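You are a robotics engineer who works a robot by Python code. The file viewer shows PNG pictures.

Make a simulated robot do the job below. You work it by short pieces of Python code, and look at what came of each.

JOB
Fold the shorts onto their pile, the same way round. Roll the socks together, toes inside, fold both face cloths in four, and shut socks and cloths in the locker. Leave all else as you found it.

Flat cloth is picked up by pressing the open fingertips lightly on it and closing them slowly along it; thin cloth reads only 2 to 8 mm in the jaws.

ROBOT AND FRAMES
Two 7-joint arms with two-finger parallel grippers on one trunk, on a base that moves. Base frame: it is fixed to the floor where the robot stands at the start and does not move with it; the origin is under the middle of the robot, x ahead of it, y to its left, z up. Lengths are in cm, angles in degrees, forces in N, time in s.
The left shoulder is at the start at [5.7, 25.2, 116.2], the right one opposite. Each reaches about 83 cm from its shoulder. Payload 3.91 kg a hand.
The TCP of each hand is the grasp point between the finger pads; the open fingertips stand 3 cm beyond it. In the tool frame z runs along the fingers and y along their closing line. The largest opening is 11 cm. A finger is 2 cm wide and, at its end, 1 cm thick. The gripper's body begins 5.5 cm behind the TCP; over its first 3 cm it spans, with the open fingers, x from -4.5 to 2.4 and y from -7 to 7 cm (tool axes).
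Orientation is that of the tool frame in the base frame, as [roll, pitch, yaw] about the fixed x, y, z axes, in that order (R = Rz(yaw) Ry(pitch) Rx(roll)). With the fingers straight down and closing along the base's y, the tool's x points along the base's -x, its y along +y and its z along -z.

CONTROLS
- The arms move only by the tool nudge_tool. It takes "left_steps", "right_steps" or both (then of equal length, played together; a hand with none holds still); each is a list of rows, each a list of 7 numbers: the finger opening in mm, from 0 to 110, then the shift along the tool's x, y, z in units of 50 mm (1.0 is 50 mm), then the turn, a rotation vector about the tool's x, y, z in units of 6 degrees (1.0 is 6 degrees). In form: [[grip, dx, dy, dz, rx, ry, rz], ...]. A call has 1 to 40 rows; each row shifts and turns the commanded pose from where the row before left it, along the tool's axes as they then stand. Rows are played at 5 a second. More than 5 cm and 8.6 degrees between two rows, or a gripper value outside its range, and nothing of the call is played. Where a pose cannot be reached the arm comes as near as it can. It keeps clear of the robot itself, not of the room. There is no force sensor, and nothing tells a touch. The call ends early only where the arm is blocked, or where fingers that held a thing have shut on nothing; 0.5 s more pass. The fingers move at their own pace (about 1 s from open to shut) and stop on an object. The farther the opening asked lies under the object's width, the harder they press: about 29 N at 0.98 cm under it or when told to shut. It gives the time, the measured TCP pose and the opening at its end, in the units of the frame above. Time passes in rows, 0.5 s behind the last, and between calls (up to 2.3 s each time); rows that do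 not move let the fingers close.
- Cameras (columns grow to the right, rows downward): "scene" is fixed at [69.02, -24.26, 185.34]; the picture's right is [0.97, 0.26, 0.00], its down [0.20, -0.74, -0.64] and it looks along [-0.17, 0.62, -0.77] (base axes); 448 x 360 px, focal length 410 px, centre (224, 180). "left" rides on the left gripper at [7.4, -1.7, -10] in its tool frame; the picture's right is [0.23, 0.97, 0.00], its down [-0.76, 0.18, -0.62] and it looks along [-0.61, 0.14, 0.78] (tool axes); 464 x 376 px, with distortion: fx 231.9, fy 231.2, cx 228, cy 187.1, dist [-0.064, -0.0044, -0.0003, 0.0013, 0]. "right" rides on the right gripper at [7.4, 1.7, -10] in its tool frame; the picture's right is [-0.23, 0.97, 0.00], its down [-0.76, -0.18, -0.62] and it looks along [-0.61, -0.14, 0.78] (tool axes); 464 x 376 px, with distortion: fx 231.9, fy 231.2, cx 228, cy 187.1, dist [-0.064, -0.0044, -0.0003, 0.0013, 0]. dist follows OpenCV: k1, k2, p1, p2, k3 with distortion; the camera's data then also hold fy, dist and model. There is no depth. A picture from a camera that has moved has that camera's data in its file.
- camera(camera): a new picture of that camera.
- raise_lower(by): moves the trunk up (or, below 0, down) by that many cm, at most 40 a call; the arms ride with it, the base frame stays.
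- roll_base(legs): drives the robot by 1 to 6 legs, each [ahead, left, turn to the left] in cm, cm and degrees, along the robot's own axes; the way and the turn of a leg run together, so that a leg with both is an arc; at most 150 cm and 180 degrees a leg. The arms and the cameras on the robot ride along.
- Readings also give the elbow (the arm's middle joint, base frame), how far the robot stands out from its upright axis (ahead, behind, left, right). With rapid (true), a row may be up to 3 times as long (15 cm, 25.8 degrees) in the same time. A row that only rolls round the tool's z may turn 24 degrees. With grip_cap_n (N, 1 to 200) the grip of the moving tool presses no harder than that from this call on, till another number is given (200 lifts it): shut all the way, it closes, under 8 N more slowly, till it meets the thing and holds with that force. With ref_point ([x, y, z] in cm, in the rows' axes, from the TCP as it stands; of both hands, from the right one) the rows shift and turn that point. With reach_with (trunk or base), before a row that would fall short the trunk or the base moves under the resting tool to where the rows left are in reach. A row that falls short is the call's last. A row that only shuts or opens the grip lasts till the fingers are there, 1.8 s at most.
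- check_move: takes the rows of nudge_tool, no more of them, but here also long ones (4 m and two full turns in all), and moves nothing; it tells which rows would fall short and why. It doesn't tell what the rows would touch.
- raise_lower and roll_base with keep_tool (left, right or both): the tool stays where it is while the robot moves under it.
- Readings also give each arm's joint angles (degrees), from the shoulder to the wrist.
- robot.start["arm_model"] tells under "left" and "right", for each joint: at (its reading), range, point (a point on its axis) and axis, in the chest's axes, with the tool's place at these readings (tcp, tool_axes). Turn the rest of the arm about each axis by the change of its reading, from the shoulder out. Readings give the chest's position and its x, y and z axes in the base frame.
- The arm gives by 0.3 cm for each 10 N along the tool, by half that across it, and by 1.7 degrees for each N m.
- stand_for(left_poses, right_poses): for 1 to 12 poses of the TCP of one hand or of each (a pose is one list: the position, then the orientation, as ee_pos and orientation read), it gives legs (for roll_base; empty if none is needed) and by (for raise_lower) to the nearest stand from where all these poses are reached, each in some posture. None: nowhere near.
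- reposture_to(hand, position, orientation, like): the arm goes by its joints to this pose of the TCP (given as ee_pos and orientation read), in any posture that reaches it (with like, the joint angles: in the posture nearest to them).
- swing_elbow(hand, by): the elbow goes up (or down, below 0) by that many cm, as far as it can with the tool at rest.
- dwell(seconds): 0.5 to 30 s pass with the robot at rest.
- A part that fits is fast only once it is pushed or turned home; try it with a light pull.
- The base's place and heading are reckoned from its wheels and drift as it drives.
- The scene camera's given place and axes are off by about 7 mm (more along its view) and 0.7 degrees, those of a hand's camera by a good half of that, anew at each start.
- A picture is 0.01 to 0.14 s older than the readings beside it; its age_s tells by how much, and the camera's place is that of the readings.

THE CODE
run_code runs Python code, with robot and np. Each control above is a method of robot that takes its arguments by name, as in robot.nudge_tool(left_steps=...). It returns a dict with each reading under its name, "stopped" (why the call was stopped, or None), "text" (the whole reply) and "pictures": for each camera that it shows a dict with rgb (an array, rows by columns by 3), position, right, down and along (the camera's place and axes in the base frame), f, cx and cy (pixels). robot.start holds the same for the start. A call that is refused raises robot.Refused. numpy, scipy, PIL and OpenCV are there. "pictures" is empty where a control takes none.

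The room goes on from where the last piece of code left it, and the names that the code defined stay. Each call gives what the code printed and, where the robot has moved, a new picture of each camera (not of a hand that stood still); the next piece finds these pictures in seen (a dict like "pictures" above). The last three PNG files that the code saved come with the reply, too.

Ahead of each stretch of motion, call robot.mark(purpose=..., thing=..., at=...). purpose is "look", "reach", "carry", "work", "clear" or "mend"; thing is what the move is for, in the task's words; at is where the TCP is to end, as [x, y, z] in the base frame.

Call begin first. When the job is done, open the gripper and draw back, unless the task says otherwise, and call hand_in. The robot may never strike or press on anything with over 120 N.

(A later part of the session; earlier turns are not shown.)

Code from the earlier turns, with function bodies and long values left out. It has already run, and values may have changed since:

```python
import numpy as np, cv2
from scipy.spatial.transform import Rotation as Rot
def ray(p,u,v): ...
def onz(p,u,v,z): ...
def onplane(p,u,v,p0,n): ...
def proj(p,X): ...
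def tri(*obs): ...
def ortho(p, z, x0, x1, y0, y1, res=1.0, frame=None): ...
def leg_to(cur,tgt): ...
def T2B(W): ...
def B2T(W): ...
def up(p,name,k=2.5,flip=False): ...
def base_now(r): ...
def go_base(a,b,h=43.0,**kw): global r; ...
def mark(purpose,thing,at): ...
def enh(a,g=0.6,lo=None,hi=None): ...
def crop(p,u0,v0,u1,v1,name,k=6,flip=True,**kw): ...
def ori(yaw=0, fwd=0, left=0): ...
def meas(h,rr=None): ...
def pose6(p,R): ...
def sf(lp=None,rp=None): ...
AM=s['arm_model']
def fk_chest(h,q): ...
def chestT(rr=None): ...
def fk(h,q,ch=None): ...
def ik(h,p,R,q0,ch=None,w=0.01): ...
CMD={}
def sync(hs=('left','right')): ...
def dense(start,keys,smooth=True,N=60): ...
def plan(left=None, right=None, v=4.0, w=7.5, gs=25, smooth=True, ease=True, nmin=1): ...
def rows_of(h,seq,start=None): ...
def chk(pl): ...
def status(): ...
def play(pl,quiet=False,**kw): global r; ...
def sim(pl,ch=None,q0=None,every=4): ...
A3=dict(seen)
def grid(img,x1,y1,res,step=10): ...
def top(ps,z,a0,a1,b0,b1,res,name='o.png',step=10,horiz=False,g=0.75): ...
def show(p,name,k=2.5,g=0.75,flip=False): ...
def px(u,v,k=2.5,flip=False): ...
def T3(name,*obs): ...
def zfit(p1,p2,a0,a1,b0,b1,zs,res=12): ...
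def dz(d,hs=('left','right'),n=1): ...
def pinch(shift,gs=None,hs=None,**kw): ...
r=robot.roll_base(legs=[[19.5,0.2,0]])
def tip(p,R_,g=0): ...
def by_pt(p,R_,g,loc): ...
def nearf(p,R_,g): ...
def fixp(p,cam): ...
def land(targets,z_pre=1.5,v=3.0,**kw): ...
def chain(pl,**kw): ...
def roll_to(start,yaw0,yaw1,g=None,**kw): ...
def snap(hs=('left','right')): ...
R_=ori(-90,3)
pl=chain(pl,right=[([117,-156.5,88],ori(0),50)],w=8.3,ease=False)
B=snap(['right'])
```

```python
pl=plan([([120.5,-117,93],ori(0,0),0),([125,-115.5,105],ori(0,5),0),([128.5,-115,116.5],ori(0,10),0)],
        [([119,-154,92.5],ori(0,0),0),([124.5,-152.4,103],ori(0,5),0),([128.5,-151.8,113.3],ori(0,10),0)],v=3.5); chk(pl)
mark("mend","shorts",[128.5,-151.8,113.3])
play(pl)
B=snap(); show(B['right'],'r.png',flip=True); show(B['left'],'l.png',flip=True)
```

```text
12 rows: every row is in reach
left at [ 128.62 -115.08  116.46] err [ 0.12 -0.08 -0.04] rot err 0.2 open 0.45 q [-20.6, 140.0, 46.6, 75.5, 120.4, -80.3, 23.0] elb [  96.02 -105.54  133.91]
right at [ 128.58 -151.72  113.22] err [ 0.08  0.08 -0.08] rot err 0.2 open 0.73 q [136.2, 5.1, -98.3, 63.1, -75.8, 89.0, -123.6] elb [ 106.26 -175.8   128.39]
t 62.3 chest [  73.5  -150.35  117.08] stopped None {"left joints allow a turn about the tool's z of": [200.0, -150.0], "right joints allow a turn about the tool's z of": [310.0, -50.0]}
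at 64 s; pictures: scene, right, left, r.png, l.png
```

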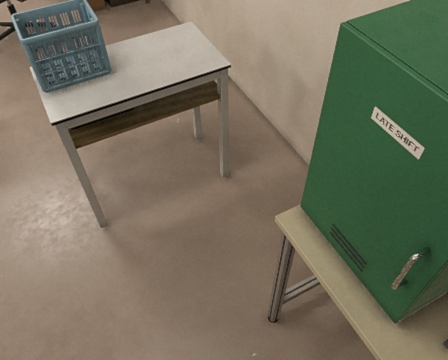

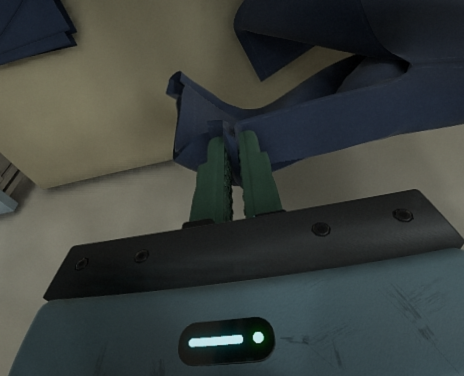

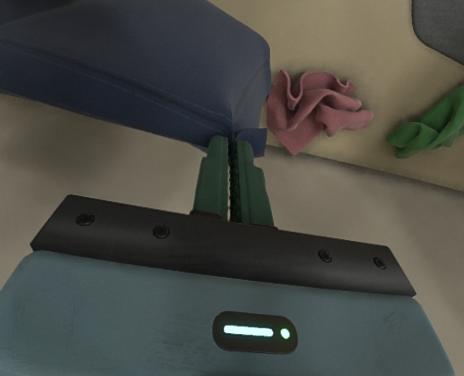

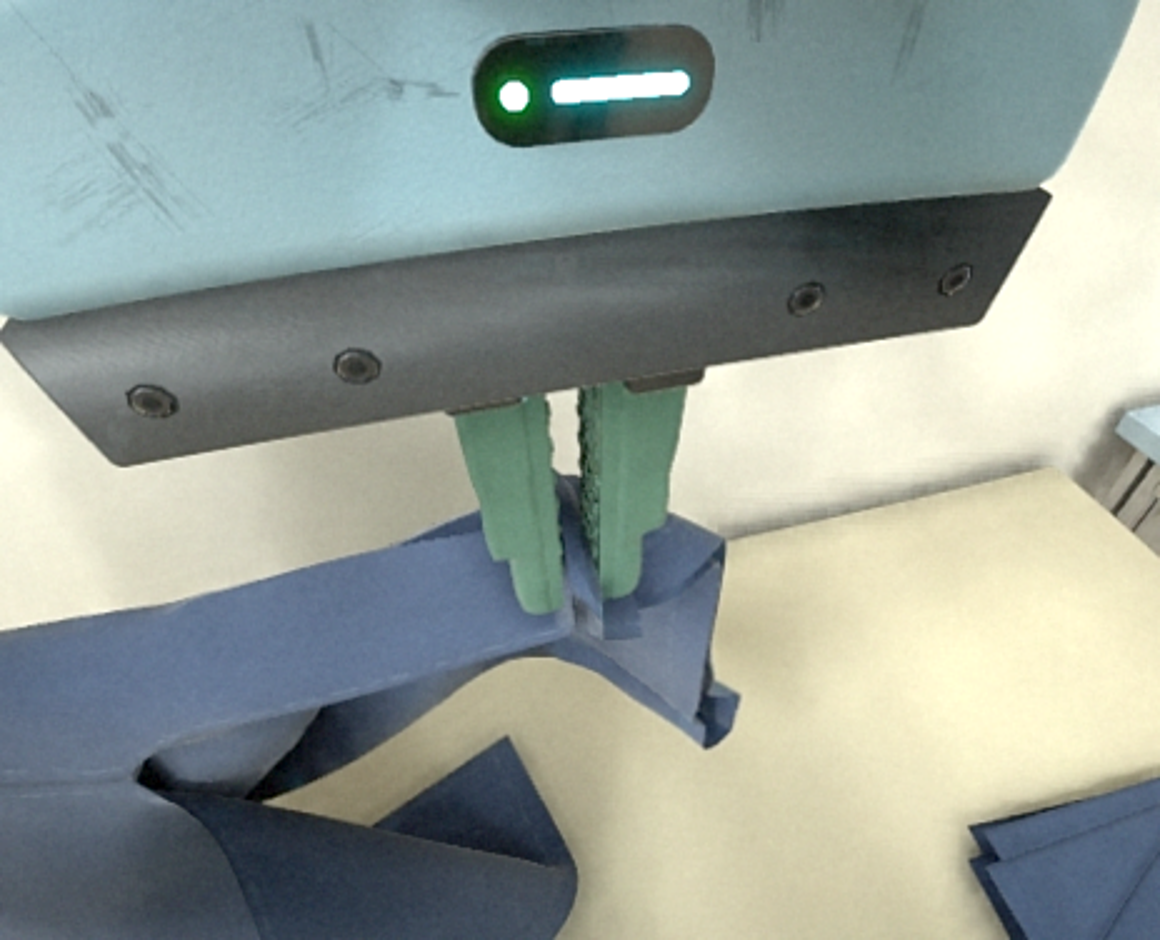

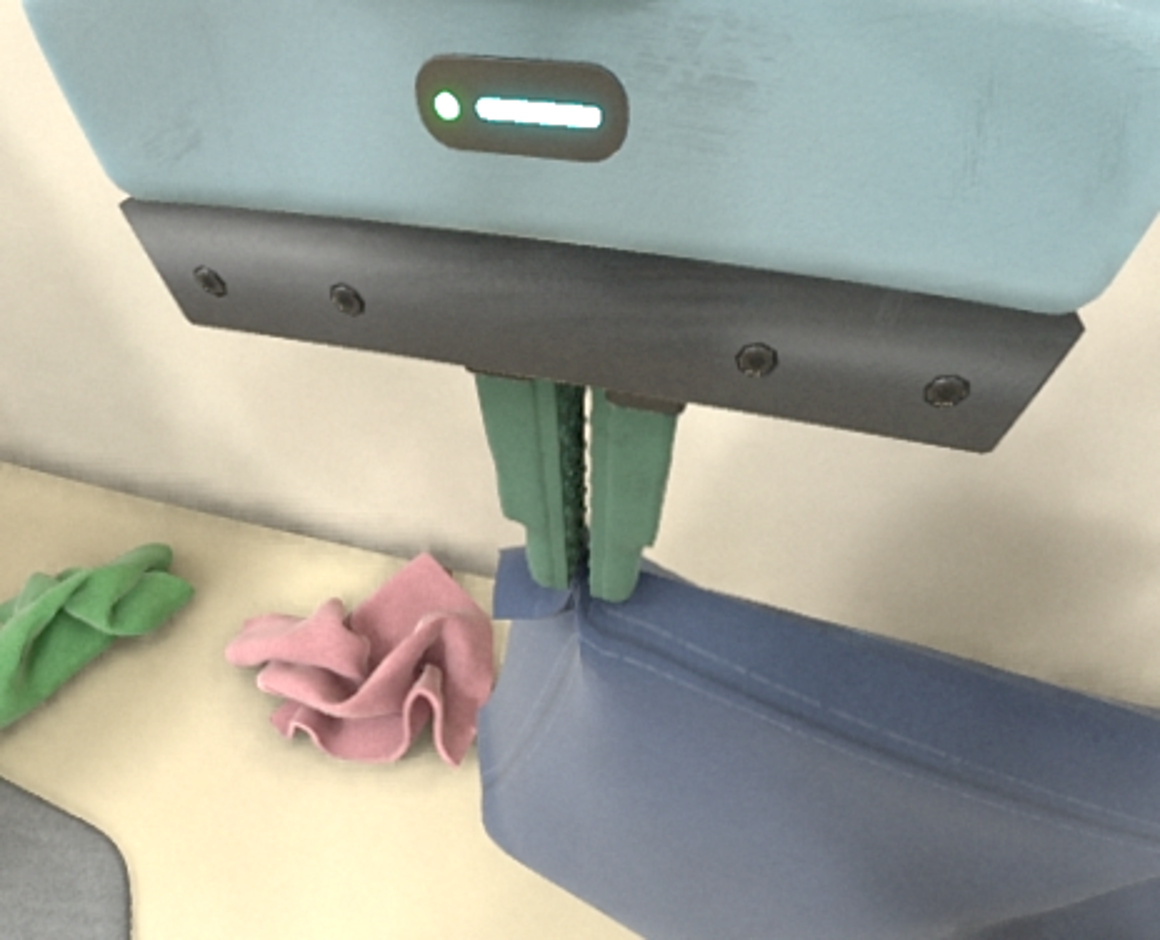

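```python
B12=B
for uv in[(508,738),(710,745),(570,865)]:
    print(uv,[B2T(onz(B['right'],*px(*uv,flip=True),z)) for z in(80.3,88,96)])
def chest_at(a,b,hd,dz_=0):
    Rz=Rot.from_euler('z',hd,degrees=True).as_matrix()
    C=np.array([[0.9114,0,-0.4115],[0,1,0],[0.4115,0,0.9114]]).T
    return np.array([a,b,117+dz_])+Rz@np.array([3.92,0,0]),Rz@C
def ride(a,b,hd):
    a0,b0=B2T([*base_now(r)[:2],0])[:2]; h0=base_now(r)[2]-43
    Rz=Rot.from_euler('z',hd-h0,degrees=True)
    return {h:(Rz.apply(CMD[h][0]-[a0,b0,0])+[a,b,0],Rz*CMD[h][1],CMD[h][2]) for h in CMD}
save=dict(CMD)
for st in[(52,-160,25),(50,-152,25)]:
    CMD.update(save); CMD.update(ride(*st)); print(st,{h:CMD[h][0] for h in CMD})
    pl=plan([([85,-111,116.5],ori(55,5),0),([82,-122,114],ori(90),0),([82,-133,101],ori(90),0),([82,-149,84.5],ori(90),0)],
            [([114.5,-133,113.3],ori(55,15),0),([118.8,-122,110.5],ori(90,20),0),([118.8,-132,98],ori(90,15),0),([118.8,-145.2,84.5],ori(90,10),0)])
    sim(pl,ch=chest_at(*st),every=5)
CMD.update(save)
```

```text
(508, 738) [array([ 138.93, -147.11,   80.3 ]), array([ 135.39, -147.74,   88.  ]), array([ 131.72, -148.38,   96.  ])]
(710, 745) [array([ 134.94, -161.04,   80.3 ]), array([ 132.14, -159.09,   88.  ]), array([ 129.23, -157.07,   96.  ])]
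(570, 865) [array([ 129.88, -149.87,   80.3 ]), array([ 128.01, -149.98,   88.  ]), array([ 126.07, -150.1 ,   96.  ])]
(52, -160, 25) {'left': array([  89.89, -102.9 ,  116.5 ]), 'right': array([ 105.67, -136.14,  113.3 ])}
left 0 [  89.21 -103.8   116.5 ] [-19. 139.  46.  79. 121. -80.  28.] e 0.0 0.0 elb [  55.71 -108.11  134.17]
left 5 [  84.04 -113.56  116.31] [ -7. 139.  41.  99. 129. -78.  75.] e 0.0 0.0 elb [  52.23 -109.69  137.56]
left 10 [  82.   -125.55  111.24] [-11. 145.  49. 116. 128. -71. 123.] e 0.0 0.0 elb [  55.75 -111.42  138.28]
left 15 [  82.   -136.98   96.67] [-64. 145.  87. 127.  90. -84. 157.] e 1.5 4.1 elb [  65.78 -107.41  116.89]
left 20 [  82.  -149.    84.5] [-64. 145.  66. 132.  72. -52. 165.] e 9.7 20.3 elb [  65.58 -107.27  115.8 ]
right 0 [ 106.95 -136.01  113.3 ] [ 136.    4.  -99.   60.  -77.   90. -129.] e 0.0 0.0 elb [  95.91 -166.82  128.2 ]
right 5 [ 115.96 -130.7   113.09] [ 131.   -7.  -99.   37.  -90.   85. -170.] e 2.6 8.8 elb [  93.35 -160.83  125.31]
right 10 [ 118.8  -123.45  107.8 ] [ 133.  -10. -121.   48.  -90.   61. -170.] e 6.1 26.1 elb [  92.55 -159.69  124.98]
right 15 [ 118.8  -135.24   94.42] [ 128.    2. -127.   64.  -90.   56. -170.] e 3.4 18.1 elb [  97.1  -165.37  122.09]
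right 20 [ 118.8 -145.2   84.5] [ 125.    9. -140.   73.  -90.   44. -170.] e 2.5 14.8 elb [  99.23 -169.66  120.23]
(50, -152, 25) {'left': array([ 87.89, -94.9 , 116.5 ]), 'right': array([ 103.67, -128.14,  113.3 ])}
left 0 [ 87.65 -96.64 116.5 ] [-19. 140.  46.  80. 121. -80.  29.] e 0.0 0.0 elb [  54.08 -100.36  134.35]
left 5 [  84.28 -113.58  116.32] [-12. 145.  51. 102. 129. -78.  87.] e 0.0 0.0 elb [  54.02 -103.36  138.1 ]
left 10 [  82.   -125.49  111.3 ] [-43. 145.  89. 116. 112. -91. 146.] e 0.8 2.2 elb [  61.75 -100.37  127.38]
left 15 [  82.   -136.95   96.7 ] [-64. 145.  87. 130.  88. -72. 160.] e 5.9 15.3 elb [ 63.78 -99.41 116.85]
left 20 [  82.  -149.    84.5] [-64. 145.  67. 133.  71. -44. 167.] e 15.4 28.6 elb [ 63.6  -99.28 115.84]
right 0 [ 105.14 -129.36  113.3 ] [ 137.    7.  -99.   64.  -77.   89. -128.] e 0.0 0.0 elb [  94.51 -160.3   128.38]
right 5 [ 115.9  -131.58  113.1 ] [ 133.    7.  -98.   52.  -90.   88. -170.] e 1.3 5.4 elb [  95.22 -160.04  126.25]
right 10 [ 118.8  -123.41  107.85] [ 136.   -1. -122.   59.  -90.   62. -170.] e 4.7 23.5 elb [  93.13 -156.52  127.12]
right 15 [ 118.8  -135.21   94.45] [ 133.   10. -134.   74.  -90.   51. -170.] e 2.9 17.1 elb [  96.56 -162.41  124.77]
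right 20 [ 118.8 -145.2   84.5] [ 129.   18. -145.   81.  -94.   39. -170.] e 2.3 14.9 elb [  98.27 -166.76  121.98]
at 64 s; pictures: none, as the robot has not moved
```

```python
def simq(pl,ch=None,q0=None):
    out={}
    for h,sq in pl.items():
        q=np.array(q0[h] if q0 else r[h+'_joint angles'],float); E=[];mg=[]
        rg=np.array(AM[h]['range'])
        for p,R_,g in sq:
            q,e,er=ik(h,p,R_,q,ch); E.append((e,er)); mg.append(np.minimum(q-rg[:,0],rg[:,1]-q))
        E=np.array(E); out[h]=(E.max(0).round(1),int(E[:,0].argmax()),np.round(q),np.round(np.min(mg,0)))
    return out
save=dict(CMD)
def keysY():
    return ([tip([83.5,-137,113],ori(60,5,-25)),tip([82.8,-136,100.5],ori(80,0,-35)),tip([82.6,-127,91],ori(88,0,-40)),tip([82.5,-118,81.3],ori(90,0,-42))],
            [tip([117,-152,110],ori(45,10)),tip([118.5,-143,100],ori(55,15,8)),tip([119,-132,91],ori(60,20,15)),tip([119,-122,81.5],ori(60,25,20))])
for st in[(50,-155,20),(52,-162,25),(48,-160,15),(52,-166,30),(50,-160,20)]:
    CMD.update(save); CMD.update(ride(*st)); print(st,{h:CMD[h][0] for h in CMD})
    pl=plan(*keysY())
    for h,v in simq(pl,ch=chest_at(*st)).items(): print('  ',h,v)
CMD.update(save)
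print('foot',[B2T(onz(A3['right'],*px(*uv),2)) for uv in[(290,150),(385,185),(250,55),(325,30)]])
```

```text
(50, -155, 20) {'left': array([  92.72, -101.42,  116.5 ]), 'right': array([ 105.55, -135.91,  113.3 ])}
   left (array([0., 0.]), 8, array([-62., 126.,  51.,  94., 143., -52.,  76.]), array([ 4.,  2., 80., 22., 21., 35., 60.]))
   right (array([2.7, 5.6]), 21, array([ 103.,  -17., -118.,   20.,  -90.,   37., -170.]), array([33.,  6., 29., 18., 73., 23.,  2.]))
(52, -162, 25) {'left': array([  89.89, -104.9 ,  116.5 ]), 'right': array([ 105.67, -138.14,  113.3 ])}
   left (array([0., 0.]), 19, array([-58., 133.,  42.,  81., 155., -60.,  61.]), array([ 8.,  2., 93., 27.,  9., 35., 81.]))
   right (array([3.9, 6.7]), 20, array([ 101.,  -20., -116.,   14.,  -90.,   37., -170.]), array([33.,  3., 31., 12., 72., 23.,  2.]))
(48, -160, 15) {'left': array([  95.23, -110.35,  116.5 ]), 'right': array([ 105.  , -145.83,  113.3 ])}
   left (array([0., 0.]), 19, array([-54., 123.,  38.,  87., 154., -56.,  63.]), array([12.,  6., 98., 24., 10., 35., 75.]))
   right (array([ 8.2, 12.5]), 20, array([  99.,  -21.,  -99.,   20., -112.,   34., -170.]), array([34.,  2., 33., 18., 52., 21.,  2.]))
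(52, -166, 30) {'left': array([  84.77, -105.82,  116.5 ]), 'right': array([ 103.39, -137.56,  113.3 ])}
   left (array([0., 0.]), 19, array([-64., 140.,  48.,  66., 155., -70.,  57.]), array([ 2.,  2., 87., 35.,  9., 35., 84.]))
   right (array([4.6, 7.6]), 20, array([ 101.,  -18., -114.,   11.,  -91.,   37., -170.]), array([33.,  5., 33.,  9., 72., 22.,  2.]))
(50, -160, 20) {'left': array([  92.72, -106.42,  116.5 ]), 'right': array([ 105.55, -140.91,  113.3 ])}
   left (array([0., 0.]), 19, array([-56., 128.,  40.,  86., 155., -56.,  63.]), array([10.,  3., 96., 25.,  9., 35., 77.]))
   right (array([5.4, 9. ]), 20, array([ 101.,  -21., -113.,   16.,  -95.,   35., -170.]), array([33.,  2., 30., 14., 69., 23.,  2.]))
foot [array([  41.53, -156.33,    2.  ]), array([  54.29, -165.22,    2.  ]), array([  41.85, -142.6 ,    2.  ]), array([  54.2 , -142.87,    2.  ])]
at 64 s; pictures: none, as the robot has not moved
```

```python
def keysY():
    return ([tip([83.8,-139,113],ori(60,5,-28)),tip([83,-139,100.5],ori(80,0,-38)),tip([82.8,-130.5,91],ori(88,0,-42)),tip([82.7,-121.5,81.3],ori(90,0,-42))],
            [tip([117,-154,110],ori(40,12)),tip([118.5,-146,100],ori(48,18,8)),tip([119,-136,91],ori(50,24,15)),tip([119,-126,81.5],ori(48,30,22))])
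for st in[(50,-155,20),(51,-157,23),(52,-156,22)]:
    CMD.update(save); CMD.update(ride(*st)); print(st,{h:CMD[h][0] for h in CMD})
    pl=plan(*keysY())
    for h,v in simq(pl,ch=chest_at(*st)).items(): print('  ',h,v)
CMD.update(save)
```

```text
(50, -155, 20) {'left': array([  92.72, -101.42,  116.5 ]), 'right': array([ 105.55, -135.91,  113.3 ])}
   left (array([0., 0.]), 8, array([-64., 127.,  54.,  99., 138., -48.,  82.]), array([ 2.,  2., 72., 22., 26., 35., 54.]))
   right (array([0. , 0.1]), 21, array([ 100.,  -12., -105.,   23., -104.,   39., -160.]), array([33., 11., 40., 21., 59., 25., 12.]))
(51, -157, 23) {'left': array([  90.86, -101.26,  116.5 ]), 'right': array([ 105.47, -135.03,  113.3 ])}
   left (array([0., 0.]), 8, array([-64., 129.,  54.,  95., 140., -51.,  79.]), array([ 2.,  2., 73., 24., 24., 35., 59.]))
   right (array([0., 0.]), 21, array([ 102.,   -8., -107.,   31., -108.,   40., -151.]), array([32., 15., 39., 29., 55., 24., 17.]))
(52, -156, 22) {'left': array([  92.82, -100.96,  116.5 ]), 'right': array([ 106.85, -134.99,  113.3 ])}
   left (array([0., 0.]), 8, array([-63., 127.,  52.,  99., 139., -49.,  80.]), array([ 3.,  2., 77., 20., 23., 35., 59.]))
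   right (array([0., 0.]), 21, array([ 103.,   -6., -108.,   39., -112.,   41., -145.]), array([32., 17., 39., 37., 52., 24., 18.]))
at 64 s; pictures: none, as the robot has not moved
```

```python
mark("mend","shorts",[105.5,-136,113.3])
go_base(51,-158,43+23); sync(); status()
pl=plan(*keysY(),v=3.2); chk(pl)
B=snap(); show(B['right'],'r.png',flip=True); show(B['left'],'l.png',flip=True)
```

```text
stopped None | cut None | base [  50.32 -158.28] 65.6
left at [  91.08 -102.49  116.52] err [0. 0. 0.] rot err 0.0 open 0.42 q [-20.6, 139.9, 46.6, 75.5, 120.5, -80.2, 23.0] elb [  57.41 -106.45  133.9 ]
right at [ 105.43 -136.29  113.34] err [0. 0. 0.] rot err 0.0 open 0.73 q [136.3, 5.3, -98.3, 63.3, -75.9, 89.0, -123.4] elb [  94.48 -167.15  128.41]
t 66.6 chest [  54.23 -156.59  117.09] stopped None {}
27 rows: right hand would fall short: row 27 (row 27: the arm is stretched; short by 0.5 cm and 0.0 degrees; the last pose is in reach with the trunk moved by -15.0 cm; with reach_with the robot looks for a place from which the rows are in reach)
at 68 s; pictures: scene, right, left, r.png, l.png
```

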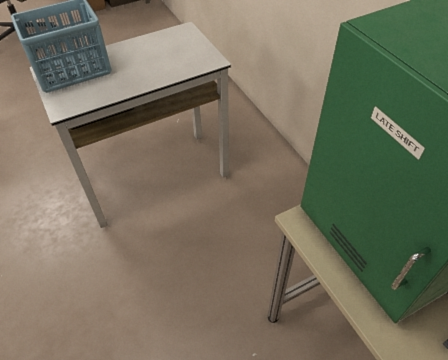

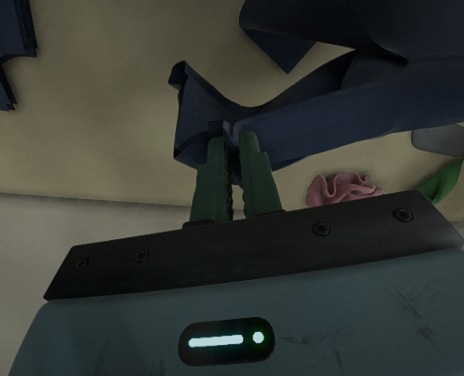

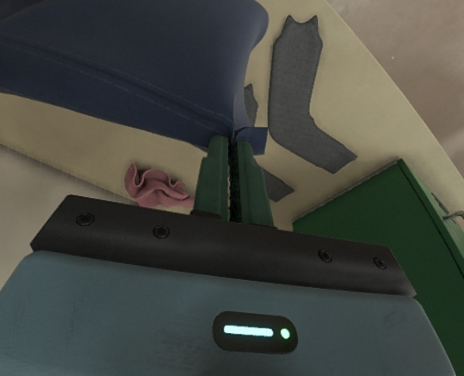

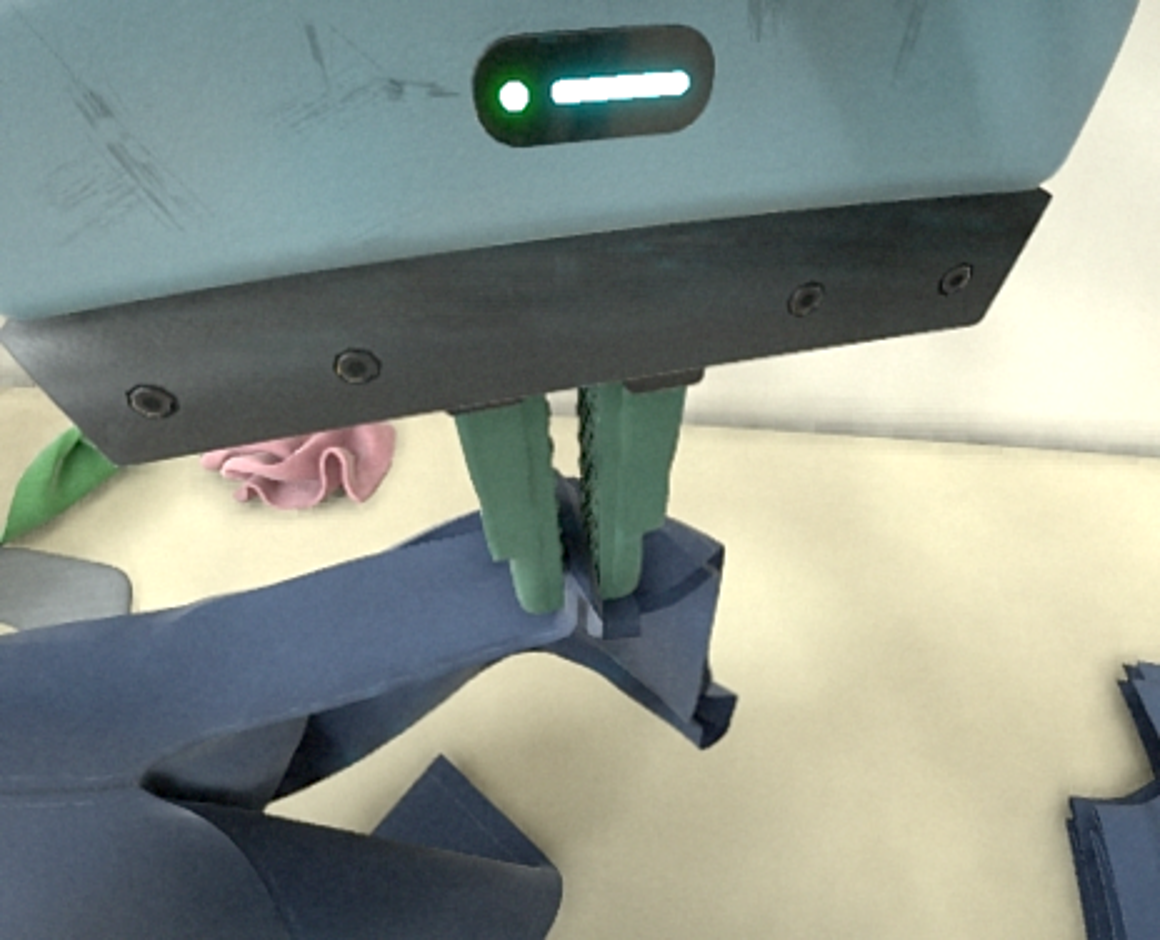

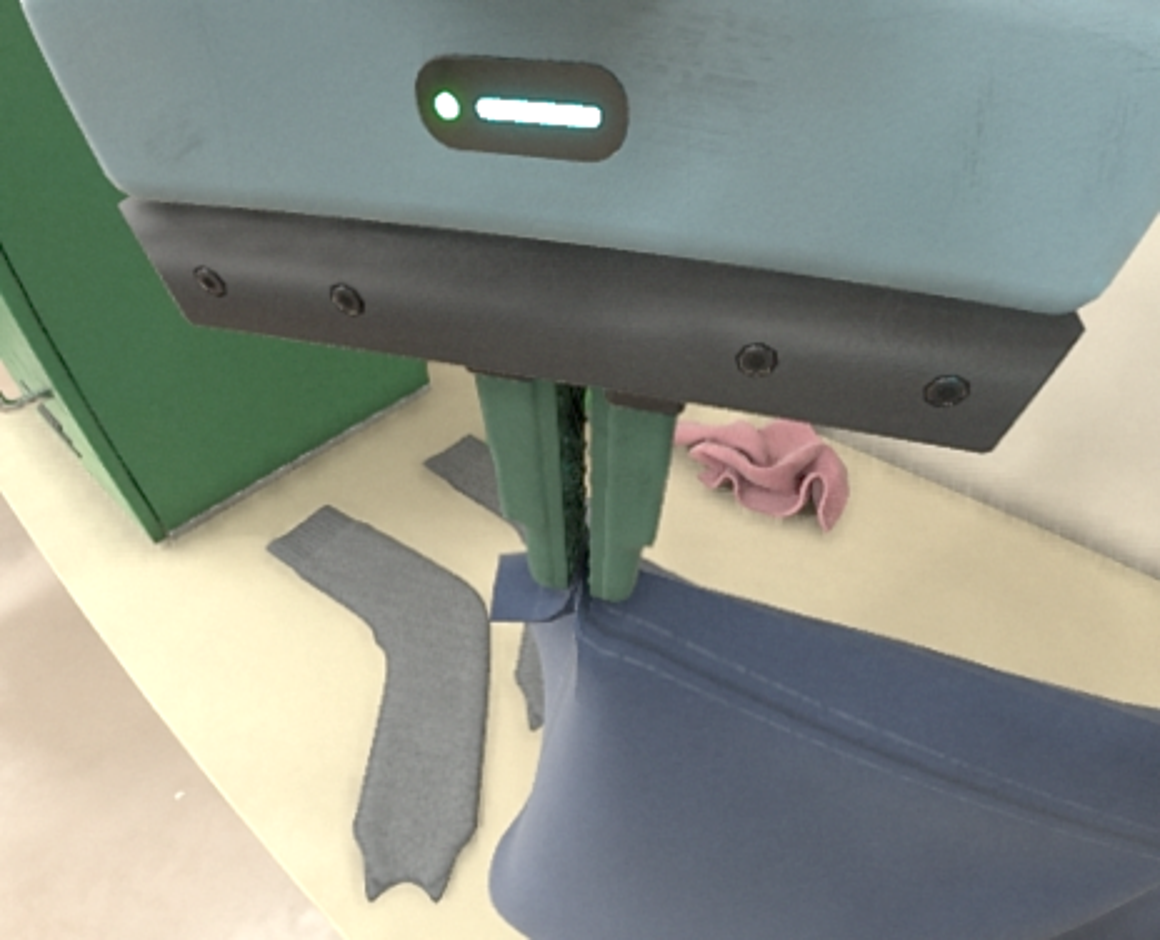

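```python
KL=[tip([84.5,-139,113],ori(60,5,-28)),tip([84,-139.5,100.5],ori(80,0,-38)),tip([83.7,-131,91],ori(88,0,-42)),tip([83.5,-122,81.8],ori(90,0,-42))]
KR=[tip([117.5,-154,110],ori(40,12)),tip([119.3,-147,100],ori(48,19,8)),tip([119.7,-137.5,91],ori(50,26,15)),tip([119.6,-128,82],ori(48,33,22))]
pl=plan(KL,KR,v=3.0); chk(pl)
mark("mend","shorts",[83.5,-120,84])
play(pl)
B=snap(); show(B['right'],'r.png',flip=True); show(B['left'],'l.png',flip=True); top([B['left'],B['right']],80.3,70,130,-170,-100,9,horiz=True)
```

```text
28 rows: every row is in reach
left at [  83.58 -120.05   84.05] err [ 0.08 -0.06  0.02] rot err 0.3 open 0.42 q [-63.5, 130.4, 53.5, 92.5, 142.8, -52.3, 77.1] elb [  58.66 -101.61  115.6 ]
right at [ 118.12 -129.08   84.26] err [ 0.12 -0.01 -0.05] rot err 0.1 open 0.7 q [102.0, -7.0, -108.4, 33.0, -112.3, 39.0, -146.6] elb [  92.37 -160.49  108.6 ]
t 77.5 chest [  54.24 -156.59  117.19] stopped None {"left joints allow a turn about the tool's z of": [250.0, -110.0], "right joints allow a turn about the tool's z of": [340.0, -30.0]}
at 78 s; pictures: scene, right, left, r.png, l.png, o.png
```

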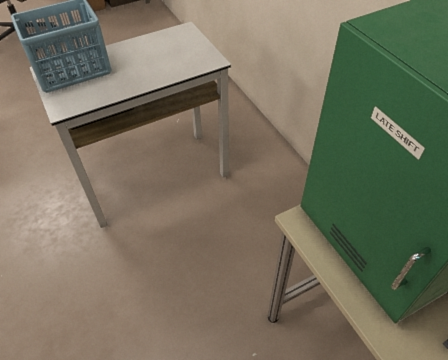

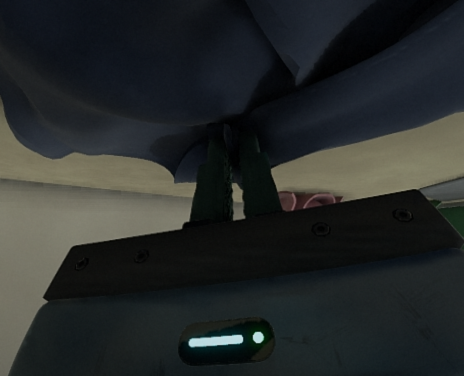

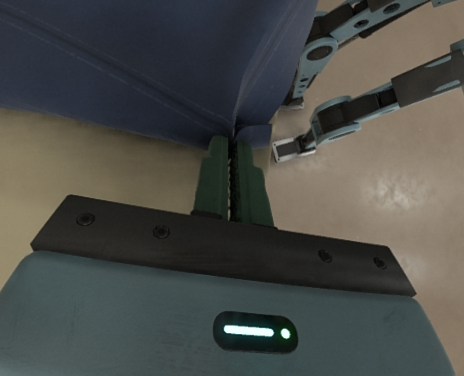

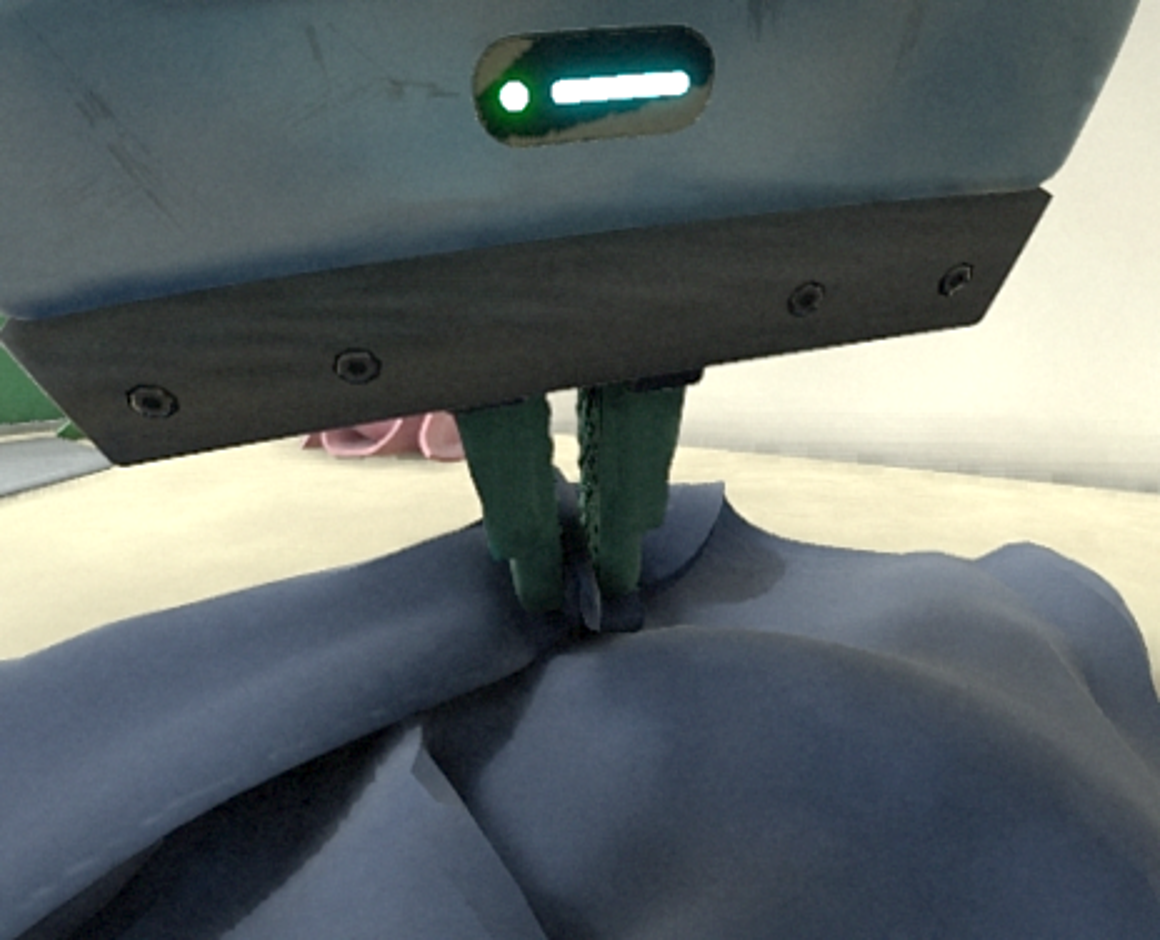

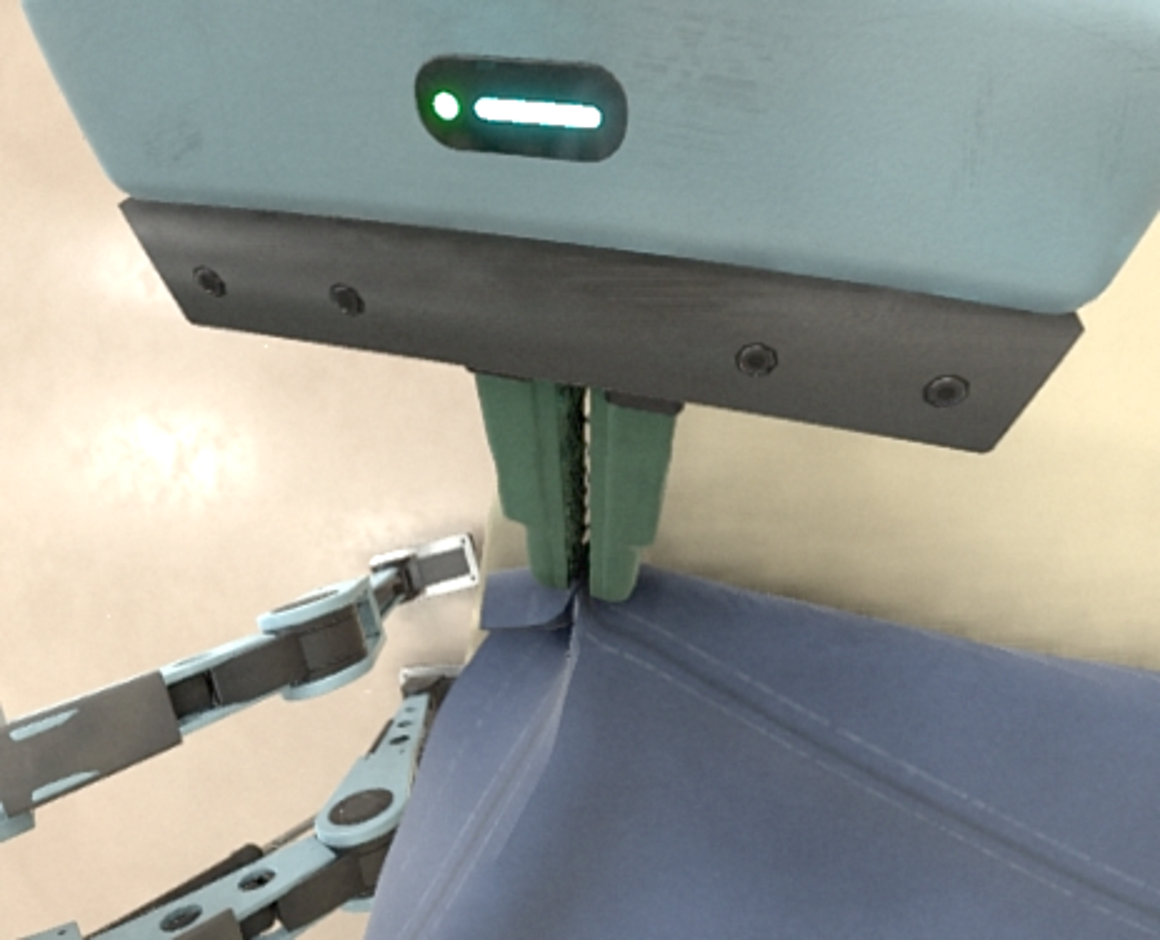

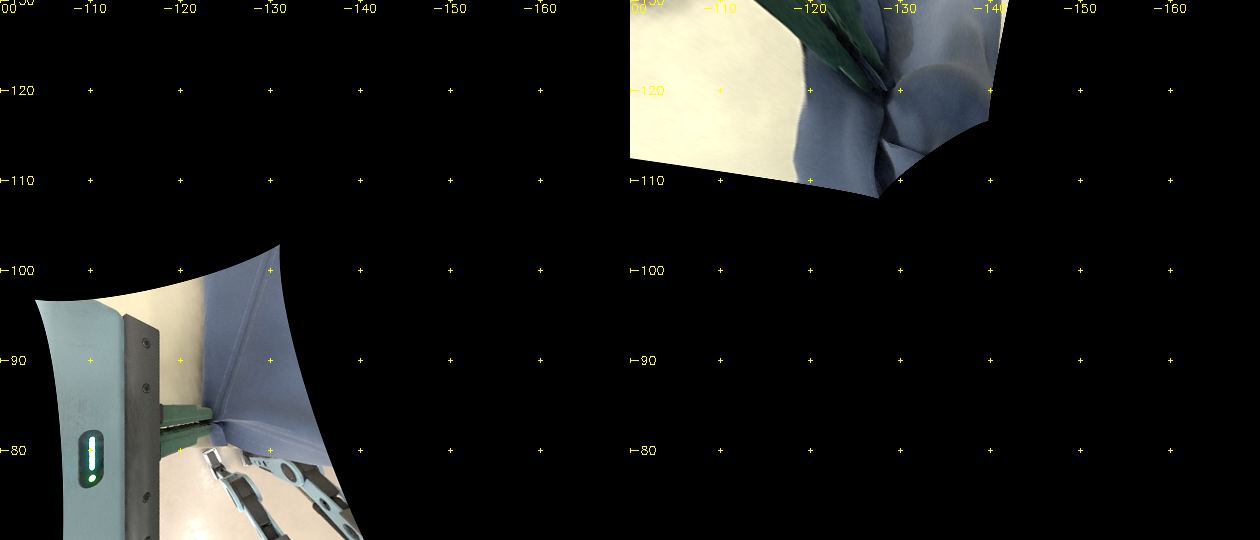

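```python
Lp,LR,_=CMD['left']; Rp,RR,_=CMD['right']
d=np.array([-2.2,0,0])
pl={'left':[(Lp+d*0.5,LR,0),(Lp+d,LR,0),(Lp+d,LR,15),(Lp+d,LR,30)],'right':[(Rp+d*0.5,RR,0),(Rp+d,RR,0),(Rp+d,RR,15),(Rp+d,RR,30)]}
pl=chain(pl,left=[(Lp+d-LR.apply([0,0,5]),LR,40),([82,-116,103],ori(35,5,-15),70)],right=[(Rp+d+[-1.5,-1,5],RR,40),([98,-148,108],ori(25,5,0),70)])
chk(pl)
mark("clear","shorts",[98,-148,108])
play(pl)
B=snap(); show(B['right'],'r.png',flip=True); show(B['left'],'l.png',flip=True); top([B['left'],B['right']],80.3,65,135,-170,-100,9,horiz=True)
```

```text
15 rows: every row is in reach
left at [  82.04 -116.01  103.06] err [ 0.04 -0.01  0.06] rot err 0.1 open 7.11 q [-32.4, 121.3, 56.8, 112.2, 116.4, -69.8, 56.5] elb [  51.56 -101.    125.7 ]
right at [  98.12 -147.97  107.9 ] err [ 0.12  0.03 -0.1 ] rot err 0.1 open 7.08 q [133.8, 26.1, -96.4, 101.9, -77.3, 89.6, -107.6] elb [  97.44 -178.78  126.5 ]
t 81.9 chest [  54.25 -156.58  117.15] stopped None {"left joints allow a turn about the tool's z of": [230.0, -140.0], "right joints allow a turn about the tool's z of": [300.0, -60.0]}
at 82 s; pictures: scene, right, left, r.png, l.png, o.png
```

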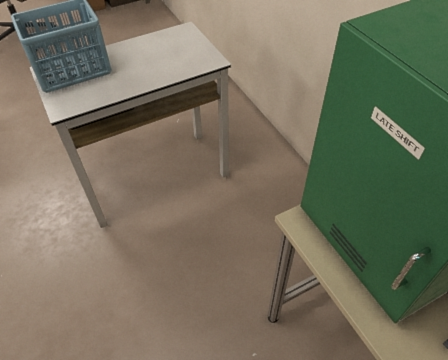

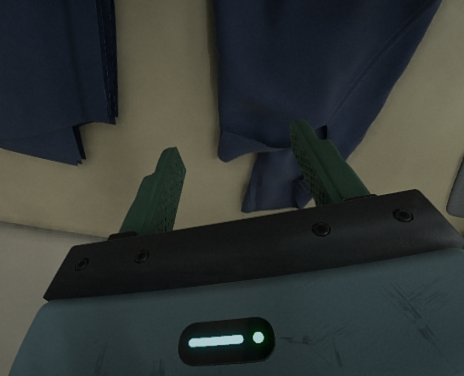

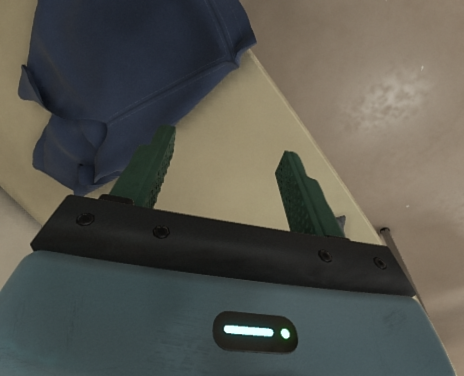

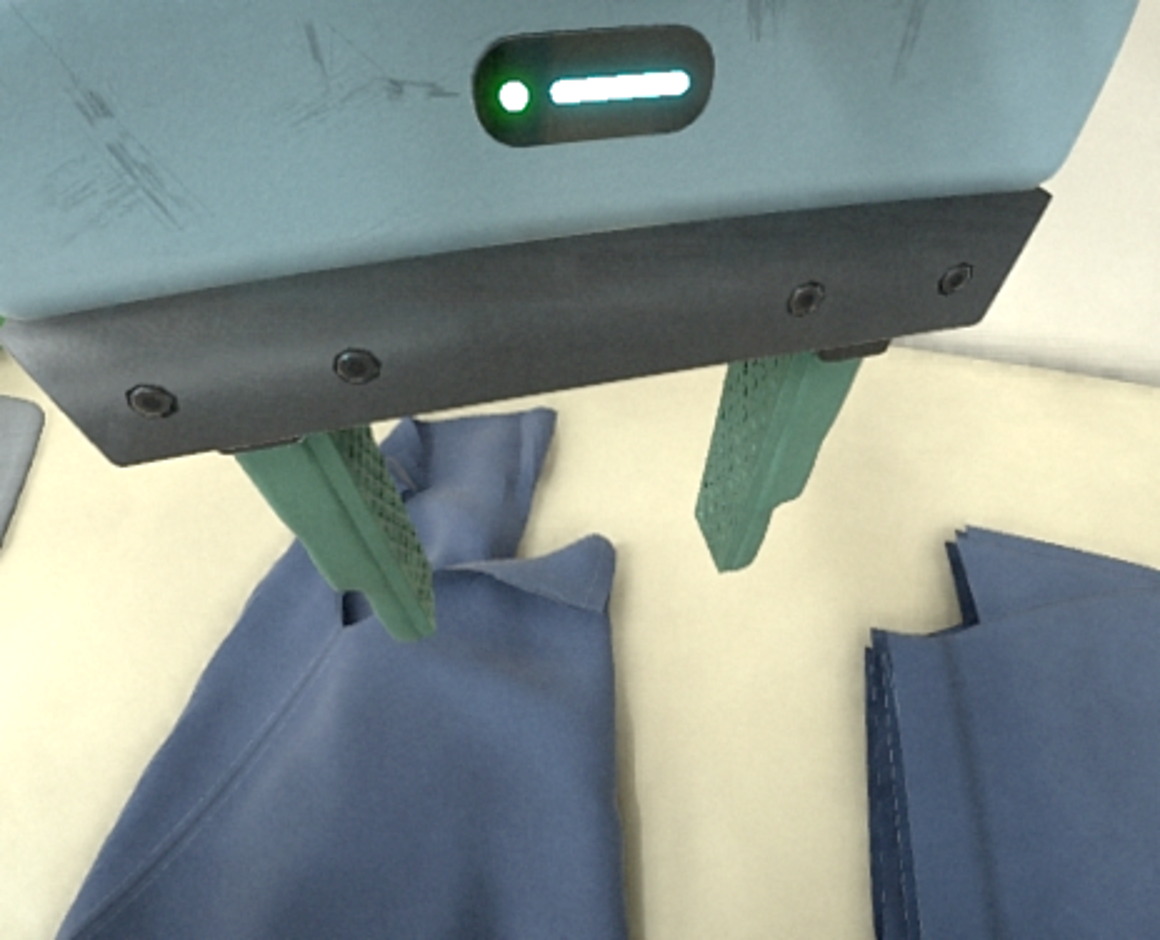

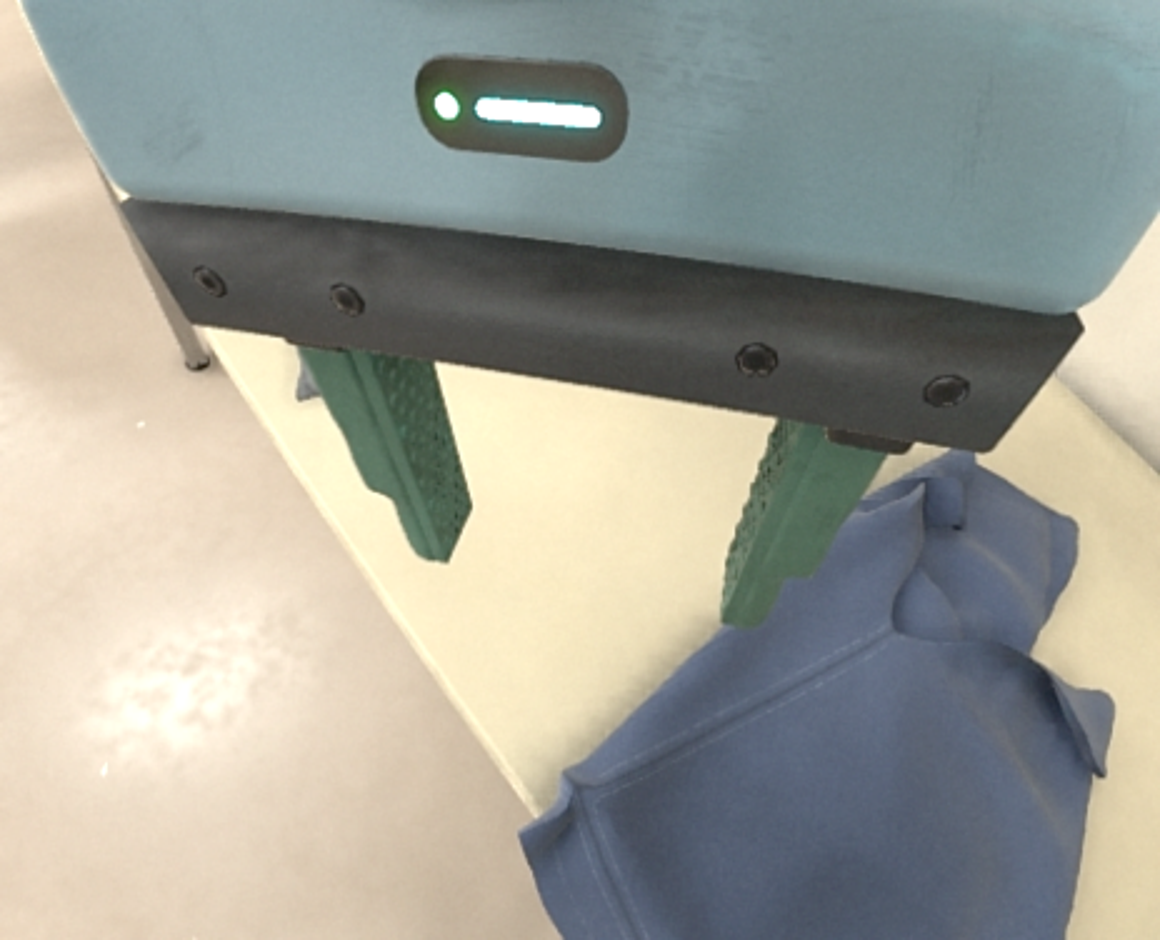

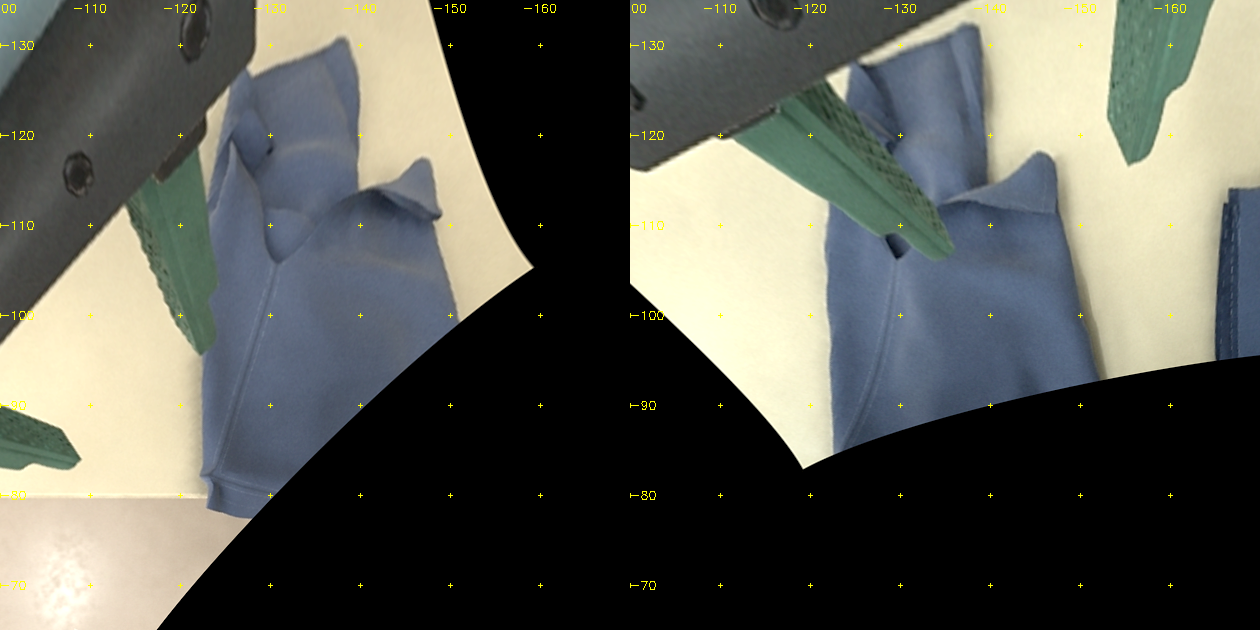

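```python
B14=B
rng=np.random.default_rng(0)
def ik_all(h,p,R_,ch=None,n=30):
    rg=np.array(AM[h]['range']); S_=[]
    for i in range(n):
        q0=rng.uniform(rg[:,0]*0.8,rg[:,1]*0.8)
        q,e,er=ik(h,np.array(p,float),R_,q0,ch,w=0.002)
        if e<0.2 and er<0.5:
            S_.append((np.minimum(q-rg[:,0],rg[:,1]-q).min(),q,fk(h,q,ch)[2][3]))
    S_.sort(key=lambda x:-x[0]); return S_
def yawed(R_,y): return Rot.from_euler('z',y,degrees=True)*R_
ch=chest_at(42,-133,0)
GL=yawed(ori(-90,88),-12); GR=yawed(ori(90,88),12)
for h,p,R_ in(('left',[77,-125,80],GL),('right',[77,-141,80],GR)):
    for m,q,e in ik_all(h,p,R_,ch)[:8]: print(h,round(m),np.round(q),e)
ch=chest_at(58,-182,10)
for h,p,R_ in(('left',[96,-167,85],ori(0,0,-20)),('right',[111,-167,85],ori(180,10,-15))):
    for m,q,e in ik_all(h,p,R_,ch)[:8]: print(h,round(m),np.round(q),e)
```

```text
left 29 [  52.   34. -103.  115.  -68.  -84.   12.] [ 60.78 -91.7   89.96]
left 29 [ 36.  35. -85. 115. -75. -71.   8.] [ 54.1  -91.33  87.81]
left 29 [ 23.  32. -69. 115. -81. -59.   5.] [ 48.23 -92.49  86.48]
left 29 [  2.  19. -43. 115. -94. -35.   4.] [ 37.65 -98.76  85.63]
left 24 [ -10.    1.  -25.  115. -126.  -12.   24.] [  31.03 -108.44   87.25]
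left 22 [ -11.   -1.  -24.  115. -134.  -11.   30.] [  30.66 -109.4    87.5 ]
left 22 [ -11.   -1.  -23.  115.   43.   10. -146.] [  30.54 -109.78   87.6 ]
left 21 [ -12.   -2.  -23.  115. -139.  -10.   35.] [  30.5  -109.89   87.63]
right 29 [ 10.  26. -53. 115. -88. -45.   3.] [  41.74 -170.44   85.67]
right 29 [  9.  25. -53. 115. -88. -44.   3.] [  41.46 -170.25   85.65]
right 29 [  5.  22. -47. 115. -91. -39.   3.] [  39.28 -168.66   85.59]
right 29 [ 26.  33. -73. 115. -80. -62.   6.] [  49.61 -173.9    86.74]
right 29 [ 34.  34. -82. 115. -76. -69.   7.] [  53.04 -174.56   87.53]
right 29 [ 11.  26. -54. 115. -87. -46.   3.] [  42.14 -170.69   85.69]
right 29 [ 29.  34. -76. 115. -78. -65.   6.] [  50.91 -174.21   87.02]
right 29 [ 42.  35. -92. 115. -73. -76.   9.] [  56.69 -174.74   88.56]
left 29 [  85.   38.  -79.  115. -105.   74. -116.] [  80.33 -133.9   102.88]
left 29 [  98.   39.  -95.  115. -100.   63. -114.] [  82.34 -133.34  108.25]
left 29 [ 83.  38. -77. 115.  74. -76.  63.] [  79.99 -134.12  102.02]
left 29 [ 84.  38. -78. 115.  74. -75.  63.] [  80.15 -134.01  102.42]
left 29 [ 116.   35. -117.  115.  -92.   47. -112.] [  84.9  -134.74  115.75]
left 29 [ 105.   38. -104.  115.   83.  -57.   67.] [  83.36 -133.57  111.12]
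left 29 [ 104.   38. -102.  115.   82.  -58.   67.] [  83.14 -133.49  110.51]
left 28 [ 70.  34. -62. 115.  68. -87.  59.] [  77.94 -136.15   97.02]
right 10 [  99.  -13.  -90.   50.   62.  -95. -106.] [  96.45 -190.49  107.58]
right 10 [  99.  -13.  -92.   50.   64.  -94. -106.] [  96.54 -190.47  107.93]
right 10 [ 103.  -13.  -98.   50. -109.   91.   76.] [  96.82 -190.3   109.31]
right 9 [ 106.  -14. -105.   50.   79.  -87. -103.] [  96.97 -189.94  111.01]
right 9 [  91.  -14.  -74.   50. -136.  101.   69.] [  95.08 -190.24  104.24]
right 9 [ 108.  -14. -109.   50.   83.  -85. -103.] [  96.98 -189.7   111.82]
right 9 [  88.  -14.  -69.   50.   38. -103. -113.] [  94.46 -189.99  103.24]
right 8 [ 110.  -15. -113.   50.  -93.   83.   77.] [  96.91 -189.36  112.72]
at 82 s; pictures: none, as the robot has not moved
```

```python
mark("reach","shorts",[80,-141,108])
go_base(33,-133,43); sync(); status()
B=snap(); show(B['right'],'r.png',flip=True); show(B['left'],'l.png',flip=True); top([B['left'],B['right']],80.3,65,115,-165,-110,11,horiz=True,step=5)
```

```text
stopped None | cut None | base [  33.36 -132.28] 43.5
left at [  78.23 -105.37  103.03] err [0. 0. 0.] rot err 0.0 open 7.11 q [-32.4, 121.3, 56.8, 112.2, 116.4, -69.8, 56.5] elb [ 55.72 -79.99 125.7 ]
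right at [  80.98 -141.05  107.95] err [0. 0. 0.] rot err 0.0 open 7.08 q [133.8, 26.1, -96.4, 101.9, -77.3, 89.6, -107.6] elb [  68.75 -169.4   126.51]
t 84.9 chest [  37.13 -132.41  117.16] stopped None {}
at 85 s; pictures: scene, right, left, r.png, l.png, o.png
```

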